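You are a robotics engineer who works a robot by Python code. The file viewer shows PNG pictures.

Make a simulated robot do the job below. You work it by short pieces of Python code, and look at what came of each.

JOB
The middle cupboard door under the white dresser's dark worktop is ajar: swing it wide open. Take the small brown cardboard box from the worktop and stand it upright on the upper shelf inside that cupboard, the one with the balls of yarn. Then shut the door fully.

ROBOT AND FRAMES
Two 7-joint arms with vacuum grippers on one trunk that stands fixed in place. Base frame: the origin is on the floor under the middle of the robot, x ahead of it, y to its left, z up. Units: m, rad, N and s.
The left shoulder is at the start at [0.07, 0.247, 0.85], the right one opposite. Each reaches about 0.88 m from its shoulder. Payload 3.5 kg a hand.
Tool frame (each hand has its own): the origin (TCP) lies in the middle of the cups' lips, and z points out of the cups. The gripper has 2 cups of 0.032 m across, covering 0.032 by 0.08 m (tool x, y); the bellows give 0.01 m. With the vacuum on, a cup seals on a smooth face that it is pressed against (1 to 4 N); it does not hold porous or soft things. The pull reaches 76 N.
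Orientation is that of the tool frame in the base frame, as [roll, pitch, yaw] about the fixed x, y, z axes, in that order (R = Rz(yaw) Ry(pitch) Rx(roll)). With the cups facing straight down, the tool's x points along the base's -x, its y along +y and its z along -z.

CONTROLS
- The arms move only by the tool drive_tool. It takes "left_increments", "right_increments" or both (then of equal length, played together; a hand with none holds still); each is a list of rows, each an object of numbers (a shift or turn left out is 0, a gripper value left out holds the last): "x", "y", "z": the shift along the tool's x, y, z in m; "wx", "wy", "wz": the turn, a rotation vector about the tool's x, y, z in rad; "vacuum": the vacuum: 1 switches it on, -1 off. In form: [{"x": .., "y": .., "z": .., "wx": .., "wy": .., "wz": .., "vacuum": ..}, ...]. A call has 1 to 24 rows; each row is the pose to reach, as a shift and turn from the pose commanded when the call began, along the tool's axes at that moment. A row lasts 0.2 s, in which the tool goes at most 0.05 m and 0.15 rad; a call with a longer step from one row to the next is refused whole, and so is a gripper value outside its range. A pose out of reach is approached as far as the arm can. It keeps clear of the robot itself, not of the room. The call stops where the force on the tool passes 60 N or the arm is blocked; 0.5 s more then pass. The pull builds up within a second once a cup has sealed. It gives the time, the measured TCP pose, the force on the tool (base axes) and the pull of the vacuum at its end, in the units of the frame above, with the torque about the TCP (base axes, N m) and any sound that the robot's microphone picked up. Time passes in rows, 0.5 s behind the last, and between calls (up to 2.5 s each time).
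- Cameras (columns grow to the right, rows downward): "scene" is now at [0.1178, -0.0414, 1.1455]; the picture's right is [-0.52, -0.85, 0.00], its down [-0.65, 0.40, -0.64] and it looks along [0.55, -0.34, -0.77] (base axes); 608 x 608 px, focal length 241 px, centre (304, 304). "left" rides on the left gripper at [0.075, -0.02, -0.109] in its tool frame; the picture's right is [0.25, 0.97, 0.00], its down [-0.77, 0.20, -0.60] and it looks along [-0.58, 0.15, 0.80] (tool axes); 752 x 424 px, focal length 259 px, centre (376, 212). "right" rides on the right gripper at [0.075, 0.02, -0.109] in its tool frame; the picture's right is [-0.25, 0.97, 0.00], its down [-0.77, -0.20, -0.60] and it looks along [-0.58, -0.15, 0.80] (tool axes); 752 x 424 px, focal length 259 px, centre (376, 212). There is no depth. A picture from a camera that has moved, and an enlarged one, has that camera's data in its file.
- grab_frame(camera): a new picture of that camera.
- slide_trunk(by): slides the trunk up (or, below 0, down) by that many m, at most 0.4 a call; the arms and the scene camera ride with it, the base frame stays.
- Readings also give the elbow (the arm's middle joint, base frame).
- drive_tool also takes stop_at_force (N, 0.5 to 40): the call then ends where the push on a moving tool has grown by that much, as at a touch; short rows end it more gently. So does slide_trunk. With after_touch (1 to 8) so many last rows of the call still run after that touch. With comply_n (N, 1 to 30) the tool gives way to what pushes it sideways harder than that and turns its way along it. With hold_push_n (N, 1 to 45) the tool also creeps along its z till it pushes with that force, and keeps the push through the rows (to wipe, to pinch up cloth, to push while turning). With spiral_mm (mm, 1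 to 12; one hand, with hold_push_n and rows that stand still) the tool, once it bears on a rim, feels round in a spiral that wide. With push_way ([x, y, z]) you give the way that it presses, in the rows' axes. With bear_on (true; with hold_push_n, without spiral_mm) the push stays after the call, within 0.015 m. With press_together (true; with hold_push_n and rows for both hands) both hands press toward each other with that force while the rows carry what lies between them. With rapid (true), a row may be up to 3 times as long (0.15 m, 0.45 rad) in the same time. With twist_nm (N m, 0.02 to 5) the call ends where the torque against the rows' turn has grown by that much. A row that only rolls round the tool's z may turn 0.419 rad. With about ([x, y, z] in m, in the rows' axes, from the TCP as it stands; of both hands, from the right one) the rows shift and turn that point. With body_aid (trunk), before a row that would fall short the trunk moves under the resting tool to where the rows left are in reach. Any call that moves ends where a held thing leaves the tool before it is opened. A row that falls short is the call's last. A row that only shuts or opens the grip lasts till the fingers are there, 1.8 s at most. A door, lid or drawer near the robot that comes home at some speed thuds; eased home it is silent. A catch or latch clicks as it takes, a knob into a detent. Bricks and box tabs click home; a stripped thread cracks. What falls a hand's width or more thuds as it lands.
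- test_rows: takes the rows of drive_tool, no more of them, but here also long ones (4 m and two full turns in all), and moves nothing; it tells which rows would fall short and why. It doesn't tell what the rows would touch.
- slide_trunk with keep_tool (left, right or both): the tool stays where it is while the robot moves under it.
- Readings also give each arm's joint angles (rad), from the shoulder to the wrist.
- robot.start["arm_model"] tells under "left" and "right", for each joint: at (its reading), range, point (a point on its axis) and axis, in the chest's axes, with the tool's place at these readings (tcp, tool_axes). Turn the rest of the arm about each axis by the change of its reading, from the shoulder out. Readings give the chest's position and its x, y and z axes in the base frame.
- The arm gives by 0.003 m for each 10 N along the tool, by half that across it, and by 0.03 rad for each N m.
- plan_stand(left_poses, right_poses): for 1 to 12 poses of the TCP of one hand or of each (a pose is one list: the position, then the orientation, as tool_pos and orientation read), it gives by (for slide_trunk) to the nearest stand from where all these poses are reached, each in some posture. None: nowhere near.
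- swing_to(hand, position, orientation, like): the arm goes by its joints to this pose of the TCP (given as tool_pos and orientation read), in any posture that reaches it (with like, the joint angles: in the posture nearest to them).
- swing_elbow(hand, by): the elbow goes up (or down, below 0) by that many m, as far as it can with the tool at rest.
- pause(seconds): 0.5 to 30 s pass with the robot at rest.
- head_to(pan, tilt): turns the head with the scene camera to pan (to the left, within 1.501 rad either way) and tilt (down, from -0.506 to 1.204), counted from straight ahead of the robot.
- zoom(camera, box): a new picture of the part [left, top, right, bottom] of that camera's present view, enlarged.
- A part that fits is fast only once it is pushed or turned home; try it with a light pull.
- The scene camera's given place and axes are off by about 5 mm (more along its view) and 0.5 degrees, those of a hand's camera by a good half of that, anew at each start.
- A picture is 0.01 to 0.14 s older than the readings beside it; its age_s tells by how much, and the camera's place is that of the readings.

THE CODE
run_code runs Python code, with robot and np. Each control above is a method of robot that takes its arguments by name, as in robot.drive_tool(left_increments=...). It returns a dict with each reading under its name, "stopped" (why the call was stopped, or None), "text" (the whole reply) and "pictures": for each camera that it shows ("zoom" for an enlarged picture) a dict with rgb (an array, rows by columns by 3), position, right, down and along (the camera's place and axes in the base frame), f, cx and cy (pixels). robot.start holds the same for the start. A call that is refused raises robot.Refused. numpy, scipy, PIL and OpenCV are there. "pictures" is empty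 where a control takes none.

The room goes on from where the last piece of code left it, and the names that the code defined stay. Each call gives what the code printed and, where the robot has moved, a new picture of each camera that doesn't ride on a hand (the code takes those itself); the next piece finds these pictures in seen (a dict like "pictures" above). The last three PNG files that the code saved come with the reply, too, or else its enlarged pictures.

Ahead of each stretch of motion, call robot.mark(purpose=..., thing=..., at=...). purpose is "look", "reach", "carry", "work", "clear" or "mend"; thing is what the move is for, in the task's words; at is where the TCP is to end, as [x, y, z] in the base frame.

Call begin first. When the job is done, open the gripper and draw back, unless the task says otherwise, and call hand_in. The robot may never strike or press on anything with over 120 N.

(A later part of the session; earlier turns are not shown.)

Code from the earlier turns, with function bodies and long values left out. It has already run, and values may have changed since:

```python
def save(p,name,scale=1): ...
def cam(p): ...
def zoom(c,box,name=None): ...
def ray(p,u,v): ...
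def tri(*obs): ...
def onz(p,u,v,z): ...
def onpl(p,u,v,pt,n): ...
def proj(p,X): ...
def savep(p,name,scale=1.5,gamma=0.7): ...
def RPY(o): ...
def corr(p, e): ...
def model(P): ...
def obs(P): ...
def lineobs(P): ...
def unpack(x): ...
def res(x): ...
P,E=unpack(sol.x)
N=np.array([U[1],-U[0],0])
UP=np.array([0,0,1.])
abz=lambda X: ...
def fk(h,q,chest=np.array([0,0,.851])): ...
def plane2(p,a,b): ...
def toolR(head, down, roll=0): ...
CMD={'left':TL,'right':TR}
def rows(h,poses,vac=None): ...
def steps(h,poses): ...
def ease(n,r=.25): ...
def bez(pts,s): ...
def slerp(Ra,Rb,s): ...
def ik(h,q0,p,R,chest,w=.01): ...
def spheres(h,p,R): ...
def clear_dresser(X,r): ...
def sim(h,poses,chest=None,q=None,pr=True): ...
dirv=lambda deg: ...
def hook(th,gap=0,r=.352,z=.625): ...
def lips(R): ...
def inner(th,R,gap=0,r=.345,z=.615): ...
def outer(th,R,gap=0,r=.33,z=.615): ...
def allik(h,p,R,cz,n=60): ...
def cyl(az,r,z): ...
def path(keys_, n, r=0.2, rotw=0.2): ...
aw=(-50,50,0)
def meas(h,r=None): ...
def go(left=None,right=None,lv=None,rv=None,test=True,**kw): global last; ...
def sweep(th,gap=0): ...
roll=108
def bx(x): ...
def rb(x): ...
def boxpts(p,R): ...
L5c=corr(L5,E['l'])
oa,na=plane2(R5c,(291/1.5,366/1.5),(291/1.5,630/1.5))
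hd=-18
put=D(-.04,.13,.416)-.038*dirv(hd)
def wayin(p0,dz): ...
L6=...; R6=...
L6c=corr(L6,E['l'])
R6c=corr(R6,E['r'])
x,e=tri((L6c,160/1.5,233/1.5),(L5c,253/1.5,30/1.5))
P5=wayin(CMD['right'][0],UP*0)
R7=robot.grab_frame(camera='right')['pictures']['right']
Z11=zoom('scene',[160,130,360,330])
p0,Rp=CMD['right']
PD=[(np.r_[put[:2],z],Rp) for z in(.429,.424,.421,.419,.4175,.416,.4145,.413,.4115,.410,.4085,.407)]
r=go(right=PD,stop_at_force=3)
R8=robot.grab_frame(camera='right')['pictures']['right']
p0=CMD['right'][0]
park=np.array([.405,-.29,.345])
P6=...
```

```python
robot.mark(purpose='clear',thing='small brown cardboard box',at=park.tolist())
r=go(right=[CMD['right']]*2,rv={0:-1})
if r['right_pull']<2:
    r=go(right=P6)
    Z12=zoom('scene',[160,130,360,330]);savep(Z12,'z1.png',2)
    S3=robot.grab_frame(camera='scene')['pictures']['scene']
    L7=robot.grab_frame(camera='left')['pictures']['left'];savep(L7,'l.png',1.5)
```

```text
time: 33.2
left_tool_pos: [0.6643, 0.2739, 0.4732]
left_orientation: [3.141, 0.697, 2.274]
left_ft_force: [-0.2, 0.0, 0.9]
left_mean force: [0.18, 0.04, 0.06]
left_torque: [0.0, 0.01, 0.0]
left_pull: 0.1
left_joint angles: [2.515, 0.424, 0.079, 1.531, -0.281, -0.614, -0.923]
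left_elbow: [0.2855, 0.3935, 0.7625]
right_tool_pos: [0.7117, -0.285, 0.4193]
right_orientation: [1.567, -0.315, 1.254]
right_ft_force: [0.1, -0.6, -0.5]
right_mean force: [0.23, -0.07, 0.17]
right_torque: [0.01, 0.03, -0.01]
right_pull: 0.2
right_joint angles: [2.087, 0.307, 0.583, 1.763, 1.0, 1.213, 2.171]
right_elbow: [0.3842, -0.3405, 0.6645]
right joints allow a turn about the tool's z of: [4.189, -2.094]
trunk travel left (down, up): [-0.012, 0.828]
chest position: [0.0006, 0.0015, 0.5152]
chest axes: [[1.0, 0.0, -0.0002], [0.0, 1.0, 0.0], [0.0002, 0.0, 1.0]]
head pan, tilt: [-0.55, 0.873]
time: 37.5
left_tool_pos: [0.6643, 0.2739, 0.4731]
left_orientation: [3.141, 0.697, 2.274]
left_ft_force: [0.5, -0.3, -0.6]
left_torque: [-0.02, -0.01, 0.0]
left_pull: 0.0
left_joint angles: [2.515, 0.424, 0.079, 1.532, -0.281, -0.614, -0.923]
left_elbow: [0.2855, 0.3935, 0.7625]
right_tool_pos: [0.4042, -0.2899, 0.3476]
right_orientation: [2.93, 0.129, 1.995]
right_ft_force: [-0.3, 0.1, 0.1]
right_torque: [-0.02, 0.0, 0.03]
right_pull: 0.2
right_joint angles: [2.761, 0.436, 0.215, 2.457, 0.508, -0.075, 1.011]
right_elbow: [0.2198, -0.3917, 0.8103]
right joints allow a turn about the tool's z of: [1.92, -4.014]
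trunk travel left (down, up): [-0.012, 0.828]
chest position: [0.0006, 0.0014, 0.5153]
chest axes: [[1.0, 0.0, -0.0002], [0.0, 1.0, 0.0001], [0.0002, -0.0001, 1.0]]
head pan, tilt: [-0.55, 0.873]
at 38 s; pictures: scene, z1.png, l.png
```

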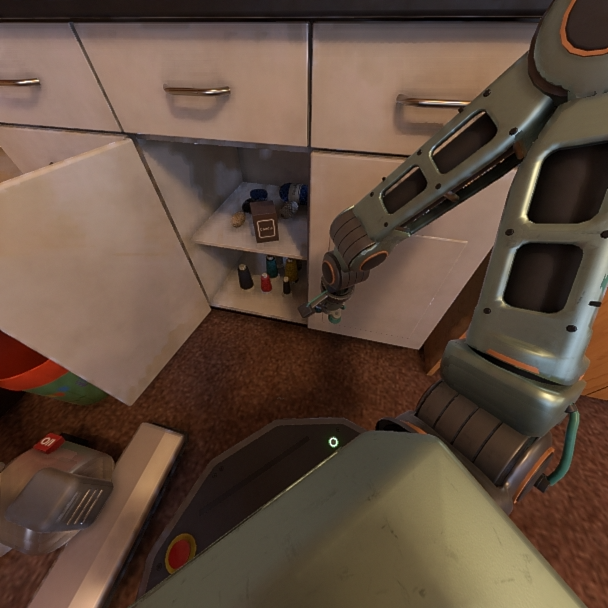

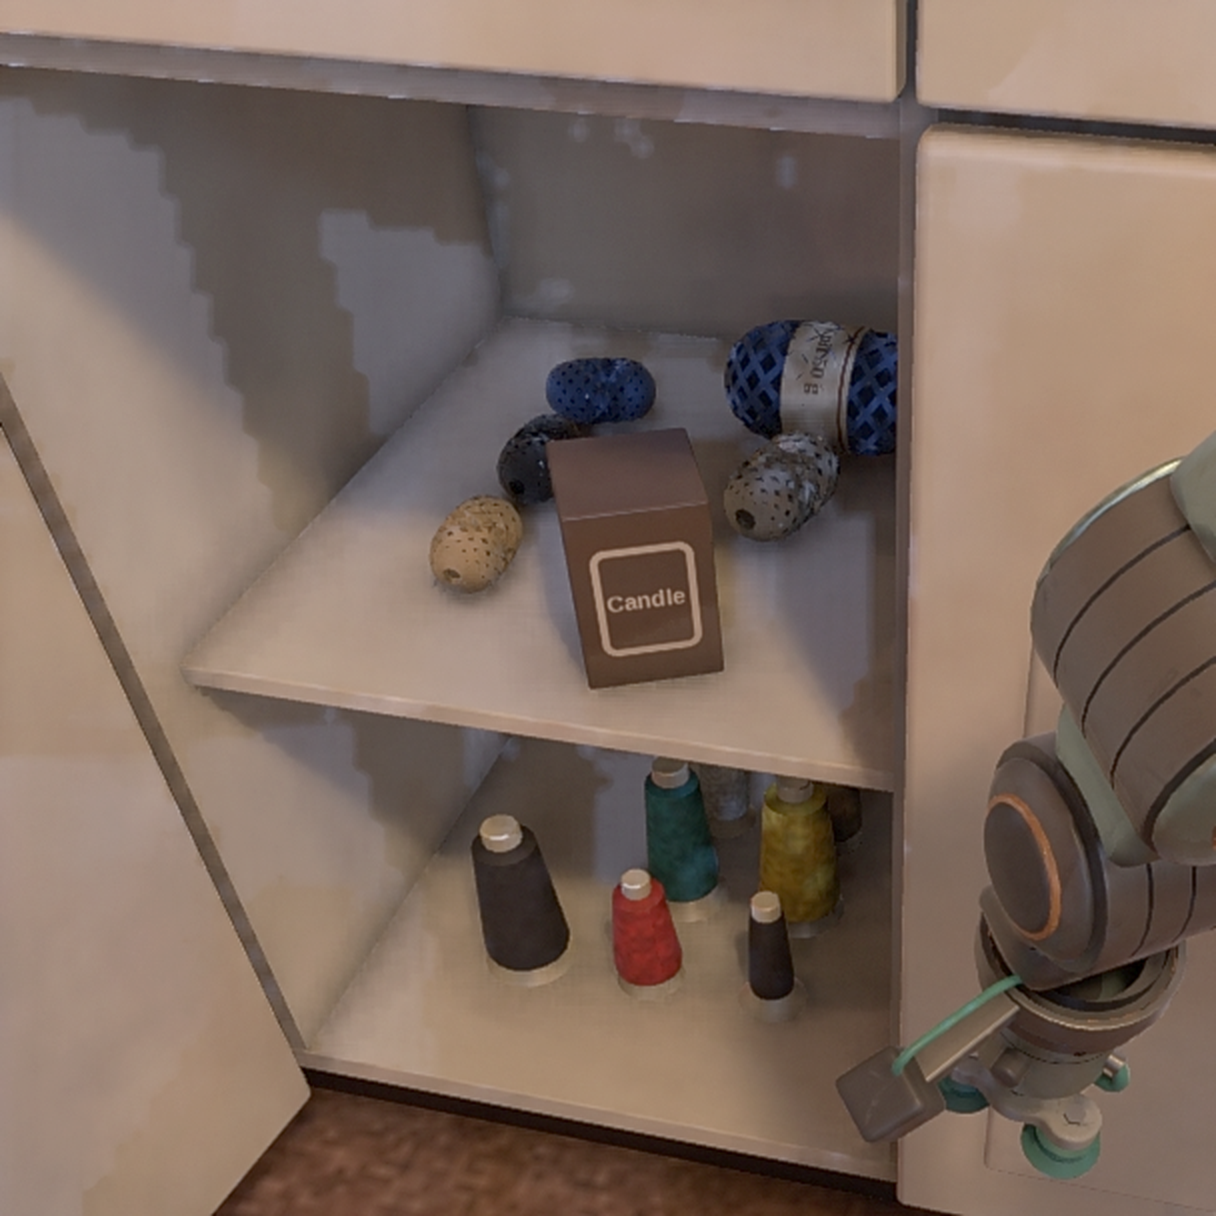

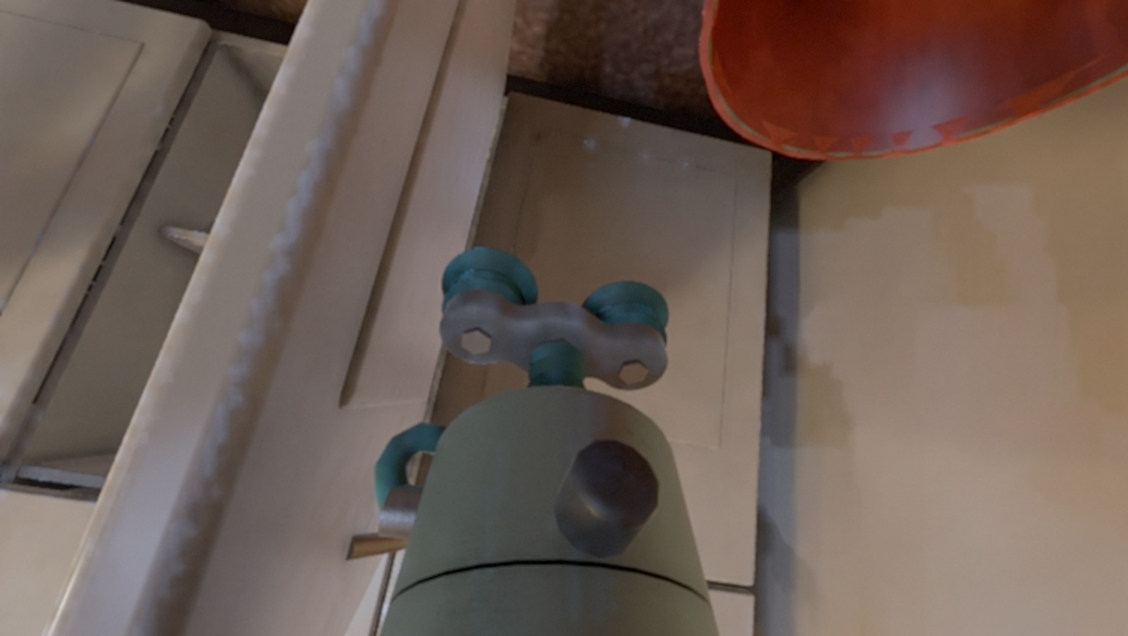

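```python
def shut(th,gap=0):
    k=np.clip((98.2-th)/88,0,1);a=(-57+12*k,48*(1-k),0);R=toolR(*a)
    rr=.312+.024*(R[:,1]@dirv(225-th))
    return outer(th,R,gap+.003,r=rr,z=.47),a
ks=[(CMD['left'][0],aw),shut(98.2,.004)]+[shut(t) for t in(92,82,70,58,46,34,22,12,3.5)]
P7=path(ks,24,.25)
pc,ac=shut(0);Rc=toolR(*ac)
P8=[(pc+N*d,Rc) for d in(-.013,-.009,-.006,-.004,-.002,0,.002,.004,.006,.008,.010,.012,.014,.016)]
print(steps('left',P7+P8),abz(pc));sim('left',P7[::2]+P8[-1:])
t=robot.test_rows(left_increments=rows('left',P7[1::2]+P8[-1:]))['text'];print(t)
if 'every row' in t:
    robot.mark(purpose='work',thing='middle cupboard door',at=pc.tolist())
    r=go(left=P7)
    if not r['stopped']: r=go(left=P8,stop_at_force=9)
    Z13=zoom('scene',[90,90,390,390]);savep(Z13,'z1.png',2)
    L8=robot.grab_frame(camera='left')['pictures']['left'];savep(L8,'l.png',1.5)
    R9=robot.grab_frame(camera='right')['pictures']['right'];savep(R9,'r.png',1.5)
```

```text
(np.float64(0.030191399766951437), 0.05818000721168509) [-0.092  -0.0029  0.47  ]
[0.668 0.271 0.474] [ 2.5   0.42  0.09  1.51 -0.29 -0.63 -0.93] err 0.000 elbow [0.29 0.39 0.76] clr 0.281
[0.676 0.251 0.471] [ 2.45  0.41  0.13  1.46 -0.33 -0.67 -0.95] err 0.000 elbow [0.3  0.39 0.75] clr 0.259
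[0.651 0.218 0.47 ] [ 2.5   0.42  0.14  1.61 -0.34 -0.54 -0.96] err 0.000 elbow [0.29 0.39 0.76] clr 0.253
[0.608 0.178 0.47 ] [ 2.59  0.44  0.16  1.86 -0.35 -0.31 -0.97] err 0.000 elbow [0.27 0.4  0.78] clr 0.257
[0.573 0.129 0.47 ] [ 2.62  0.43  0.21  2.05 -0.36 -0.07 -0.96] err 0.000 elbow [0.26 0.39 0.78] clr 0.248
[0.547 0.074 0.47 ] [ 2.59  0.38  0.31  2.17 -0.38  0.18 -0.94] err 0.000 elbow [0.27 0.37 0.79] clr 0.228
[0.533 0.016 0.47 ] [ 2.53  0.29  0.42  2.21 -0.4   0.44 -0.9 ] err 0.000 elbow [0.29 0.34 0.78] clr 0.198
[ 0.533 -0.044  0.47 ] [ 2.45  0.16  0.53  2.18 -0.4   0.65 -0.85] err 0.000 elbow [0.32 0.29 0.77] clr 0.156
[ 0.541 -0.104  0.47 ] [ 2.36  0.03  0.63  2.07 -0.36  0.81 -0.78] err 0.000 elbow [0.34 0.24 0.75] clr 0.110
[ 0.561 -0.16   0.47 ] [ 2.26 -0.09  0.7   1.9  -0.32  0.91 -0.75] err 0.000 elbow [0.36 0.2  0.72] clr 0.056
[ 0.585 -0.2    0.47 ] [ 2.18 -0.17  0.74  1.73 -0.27  0.91 -0.73] err 0.000 elbow [0.37 0.17 0.7 ] clr 0.011
[ 0.602 -0.222  0.47 ] [ 2.14 -0.21  0.76  1.61 -0.23  0.86 -0.71] err 0.000 elbow [0.37 0.15 0.68] clr -0.016
[ 0.631 -0.253  0.47 ] [ 2.07 -0.27  0.78  1.42 -0.18  0.76 -0.68] err 0.000 elbow [0.38 0.13 0.66] clr -0.018
every row is in reach
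time: 42.7
left_tool_pos: [0.6083, -0.228, 0.4665]
left_orientation: [-2.793, 1.567, 2.711]
left_ft_force: [0.6, 1.3, -0.6]
left_torque: [0.01, -0.02, 0.0]
left_pull: 0.1
left_joint angles: [2.126, -0.23, 0.75, 1.578, -0.216, 0.852, -0.682]
left_elbow: [0.3754, 0.1414, 0.6779]
right_tool_pos: [0.4042, -0.29, 0.3479]
right_orientation: [2.93, 0.13, 1.995]
right_ft_force: [0.1, 0.4, 1.1]
right_torque: [0.01, -0.03, -0.02]
right_pull: 0.1
right_joint angles: [2.759, 0.435, 0.215, 2.459, 0.508, -0.073, 1.012]
right_elbow: [0.2182, -0.3923, 0.8059]
left joints allow a turn about the tool's z of: [0.349, -4.538]
trunk travel left (down, up): [-0.012, 0.828]
chest position: [0.0006, 0.0014, 0.5159]
chest axes: [[1.0, 0.0, -0.0001], [0.0, 1.0, 0.0001], [0.0001, -0.0001, 1.0]]
head pan, tilt: [-0.55, 0.873]
heard: click
time: 46.0
left_tool_pos: [0.6257, -0.2479, 0.4684]
left_orientation: [-2.969, 1.568, 2.536]
left_ft_force: [-3.7, 2.9, -0.4]
left_torque: [0.0, 0.0, -0.02]
left_pull: 0.0
left_joint angles: [2.051, -0.236, 0.812, 1.454, -0.18, 0.775, -0.738]
left_elbow: [0.384, 0.1422, 0.6525]
right_tool_pos: [0.4042, -0.2899, 0.3479]
right_orientation: [2.93, 0.13, 1.995]
right_ft_force: [-0.2, -0.1, -0.8]
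right_torque: [0.02, -0.01, 0.01]
right_pull: 0.0
right_joint angles: [2.763, 0.435, 0.215, 2.457, 0.51, -0.077, 1.012]
right_elbow: [0.2211, -0.3908, 0.8092]
left joints allow a turn about the tool's z of: [0.349, -4.189]
trunk travel left (down, up): [-0.011, 0.829]
chest position: [0.0005, 0.0015, 0.5149]
chest axes: [[1.0, 0.0001, 0.0], [-0.0001, 1.0, -0.0001], [0.0, 0.0001, 1.0]]
head pan, tilt: [-0.55, 0.873]
stopped in row 13 (left hand): the force on the tool changed by as much as was asked; the commanded pose now lies on the row's line, as far along as the tool got
at 46 s; pictures: scene, z1.png, l.png, r.png
```

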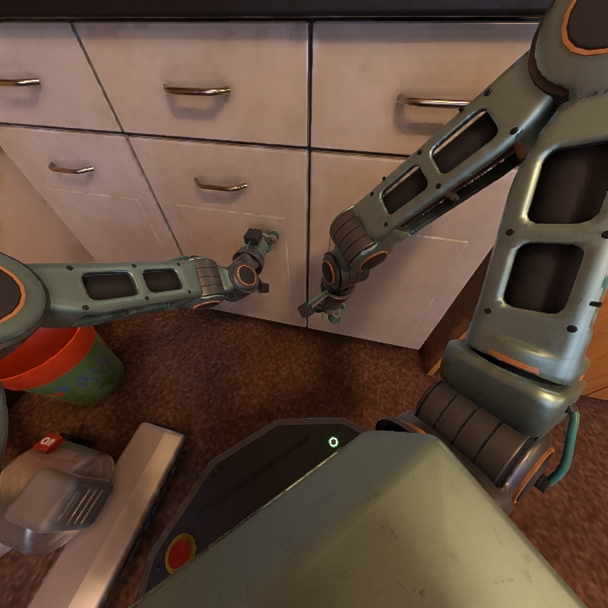

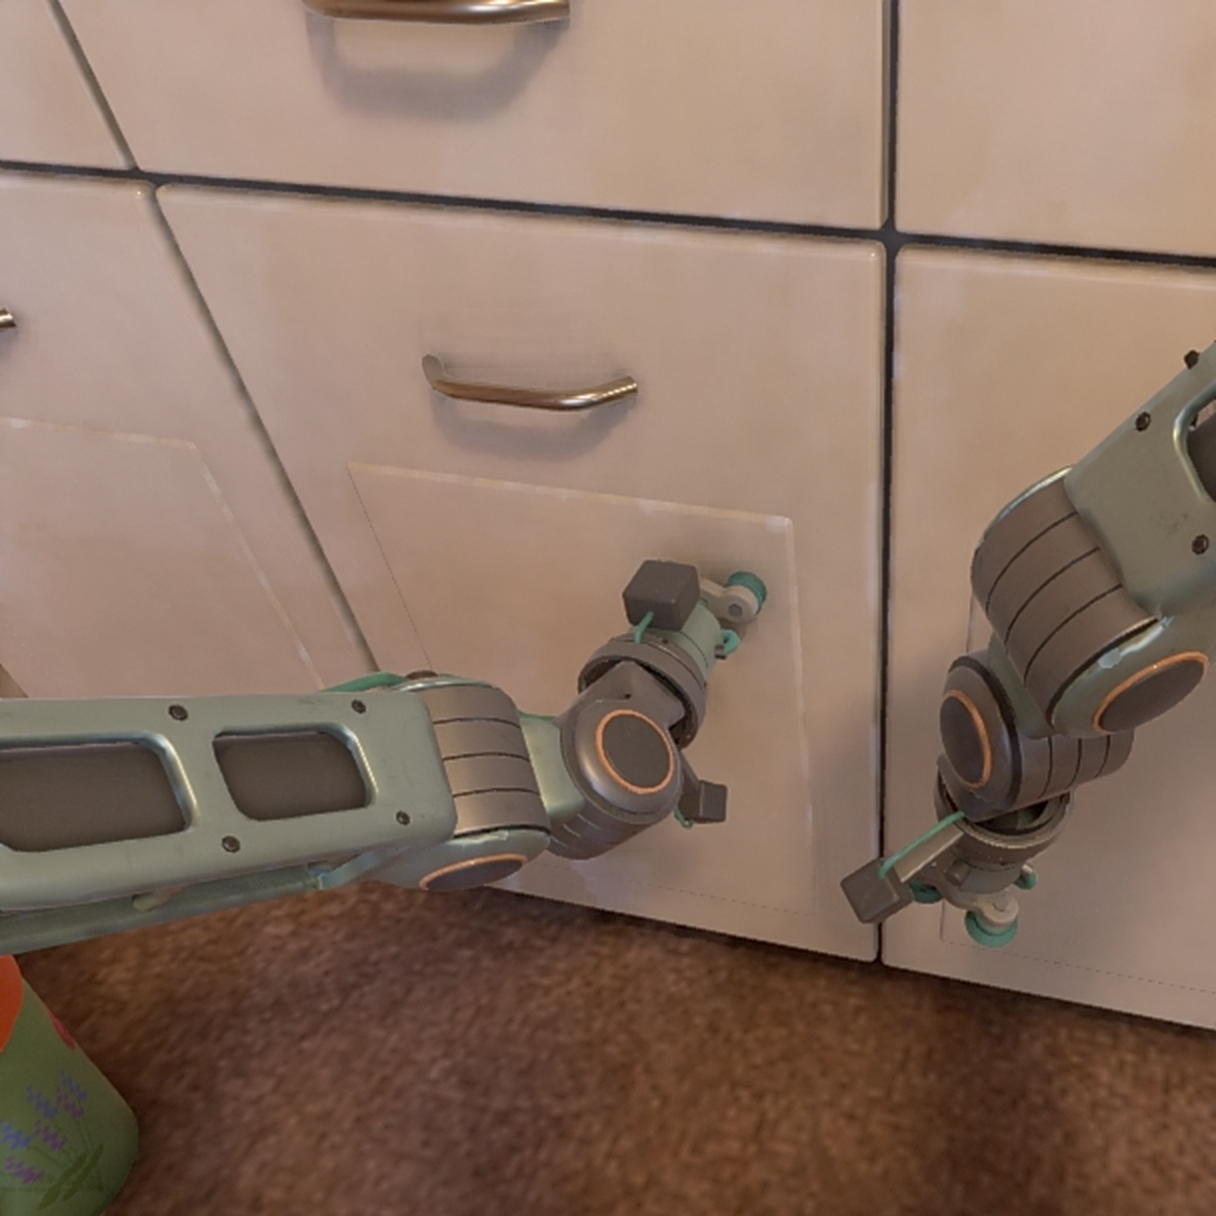

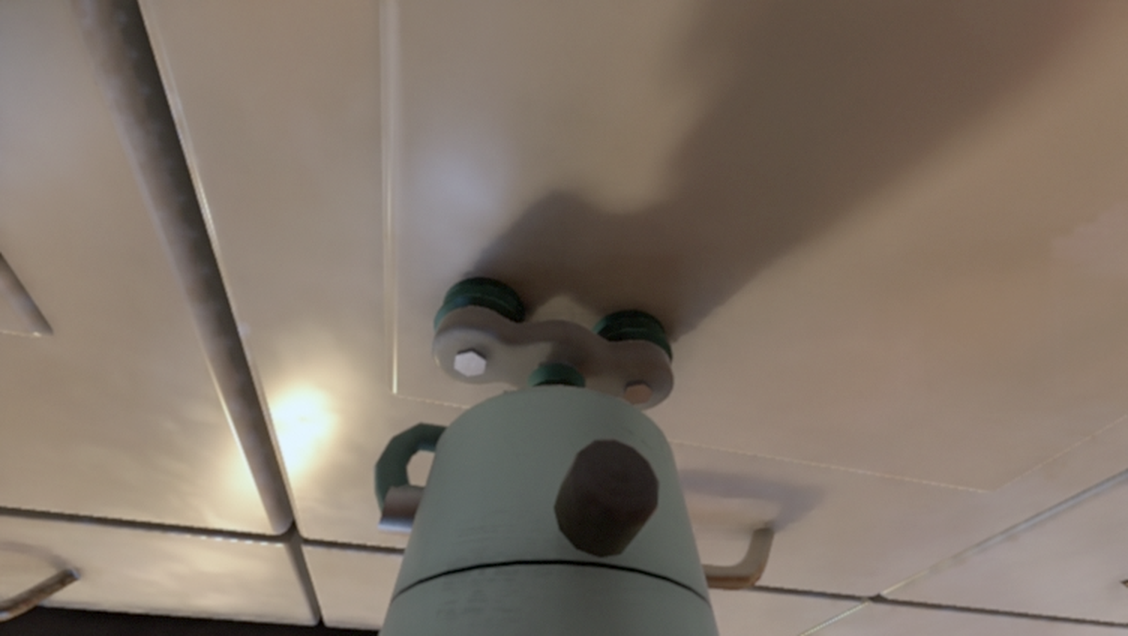

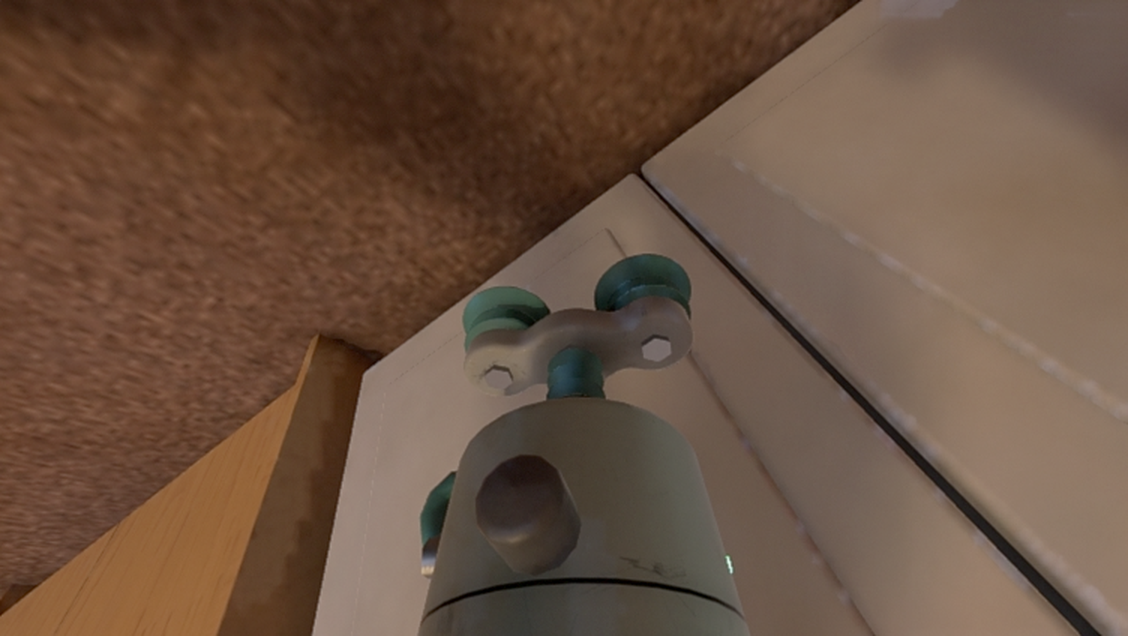

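```python
p0,Rl=CMD['left']
P9=[(p0-N*.15*k,Rl) for k in ease(7,.3)]
robot.mark(purpose='clear',thing='middle cupboard door',at=P9[-1][0].tolist())
r=go(left=P9)
Z14=zoom('scene',[0,60,440,500]);savep(Z14,'z1.png',2)
R10=robot.grab_frame(camera='right')['pictures']['right'];savep(R10,'r.png',1.5)
```

```text
time: 47.7
left_tool_pos: [0.5214, -0.1409, 0.4676]
left_orientation: [3.102, 1.567, 2.323]
left_ft_force: [0.6, -0.3, 0.4]
left_torque: [-0.02, 0.0, 0.02]
left_pull: 0.0
left_joint angles: [2.274, -0.101, 0.646, 2.053, -0.543, 1.1, -0.927]
left_elbow: [0.3544, 0.1932, 0.7276]
right_tool_pos: [0.4041, -0.29, 0.3477]
right_orientation: [2.93, 0.13, 1.995]
right_ft_force: [0.1, 0.2, -0.4]
right_torque: [-0.04, 0.0, -0.03]
right_pull: 0.0
right_joint angles: [2.763, 0.435, 0.215, 2.459, 0.51, -0.075, 1.012]
right_elbow: [0.2211, -0.3908, 0.8092]
left joints allow a turn about the tool's z of: [0.524, -5.585]
trunk travel left (down, up): [-0.011, 0.829]
chest position: [0.0006, 0.0014, 0.515]
chest axes: [[1.0, 0.0, -0.0002], [0.0, 1.0, 0.0001], [0.0002, -0.0001, 1.0]]
head pan, tilt: [-0.55, 0.873]
at 48 s; pictures: scene, z1.png, r.png
```

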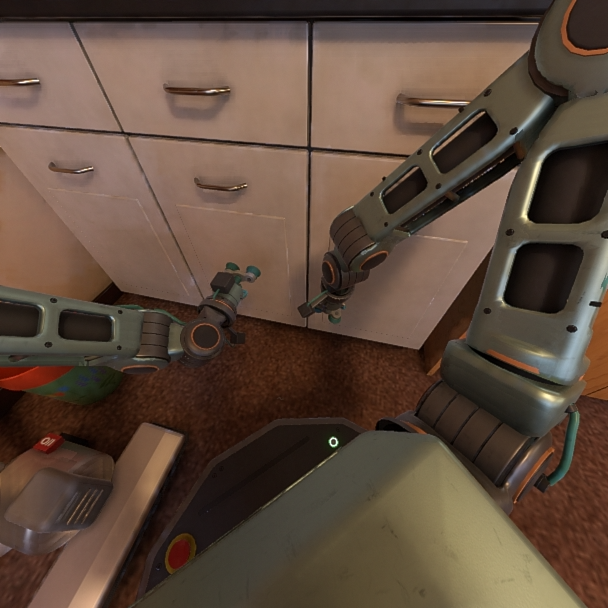

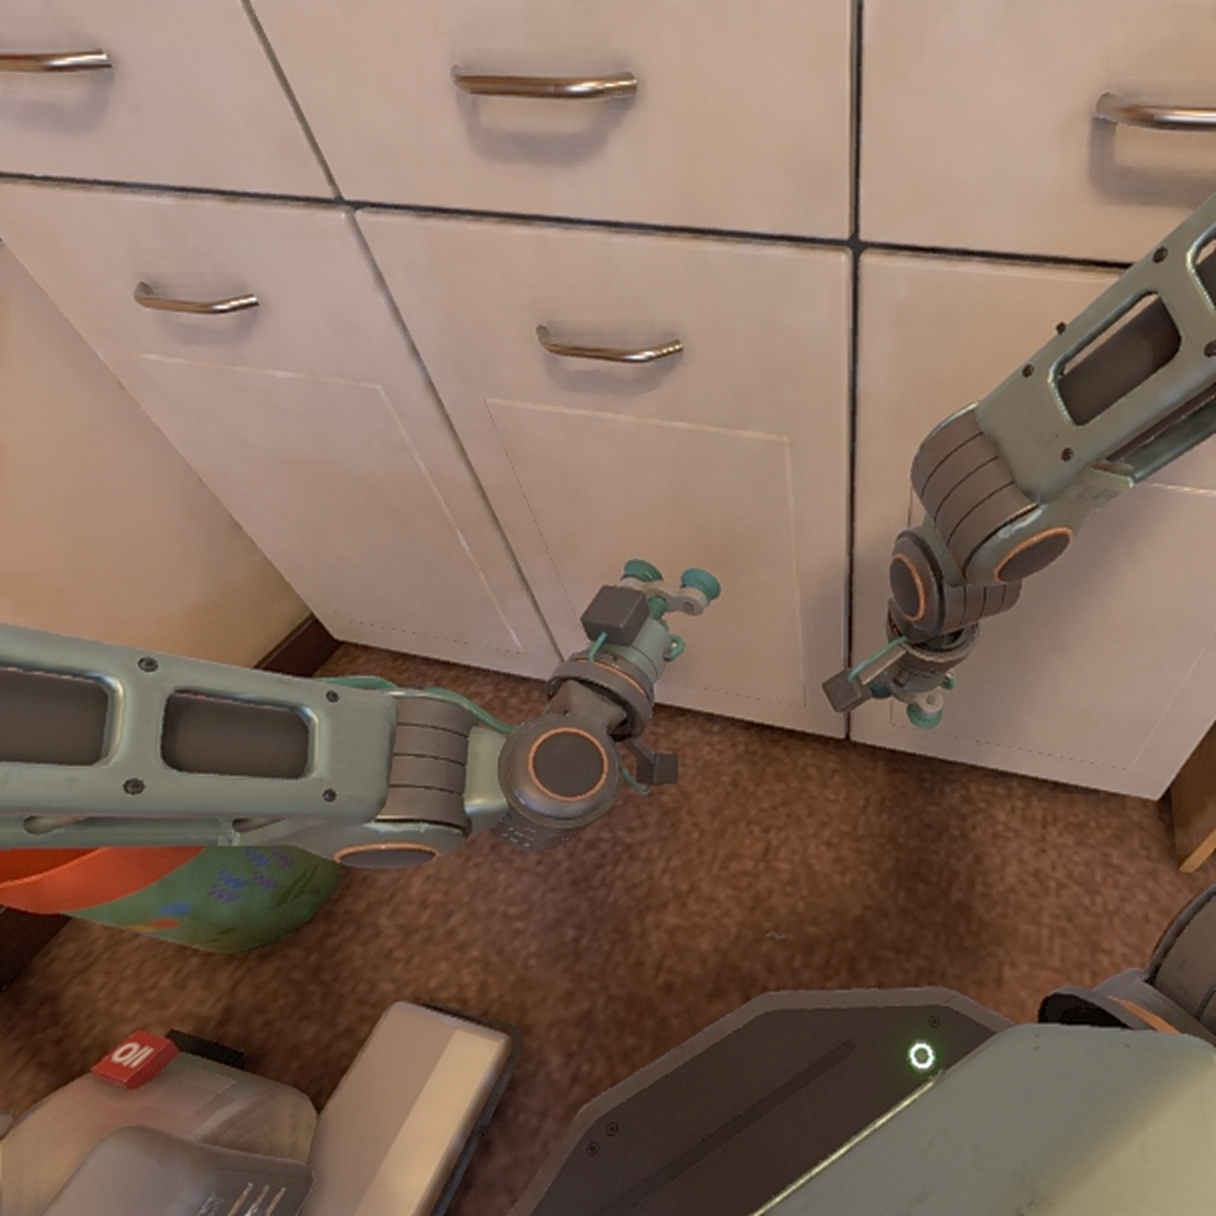

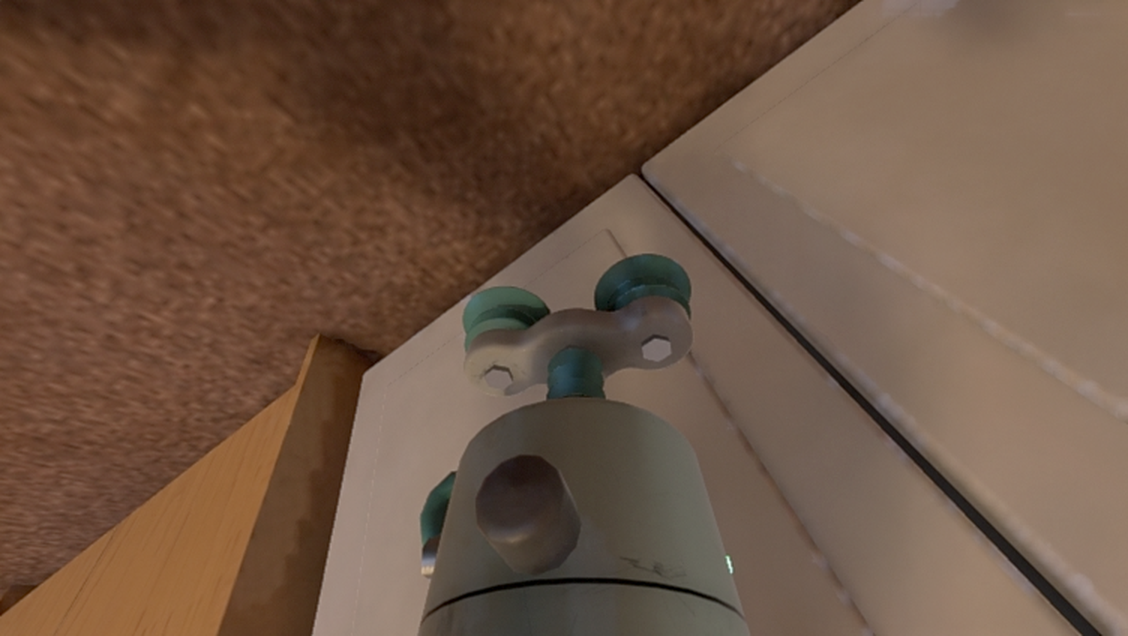

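Request:
hand_in()

```text
Handed in.
```

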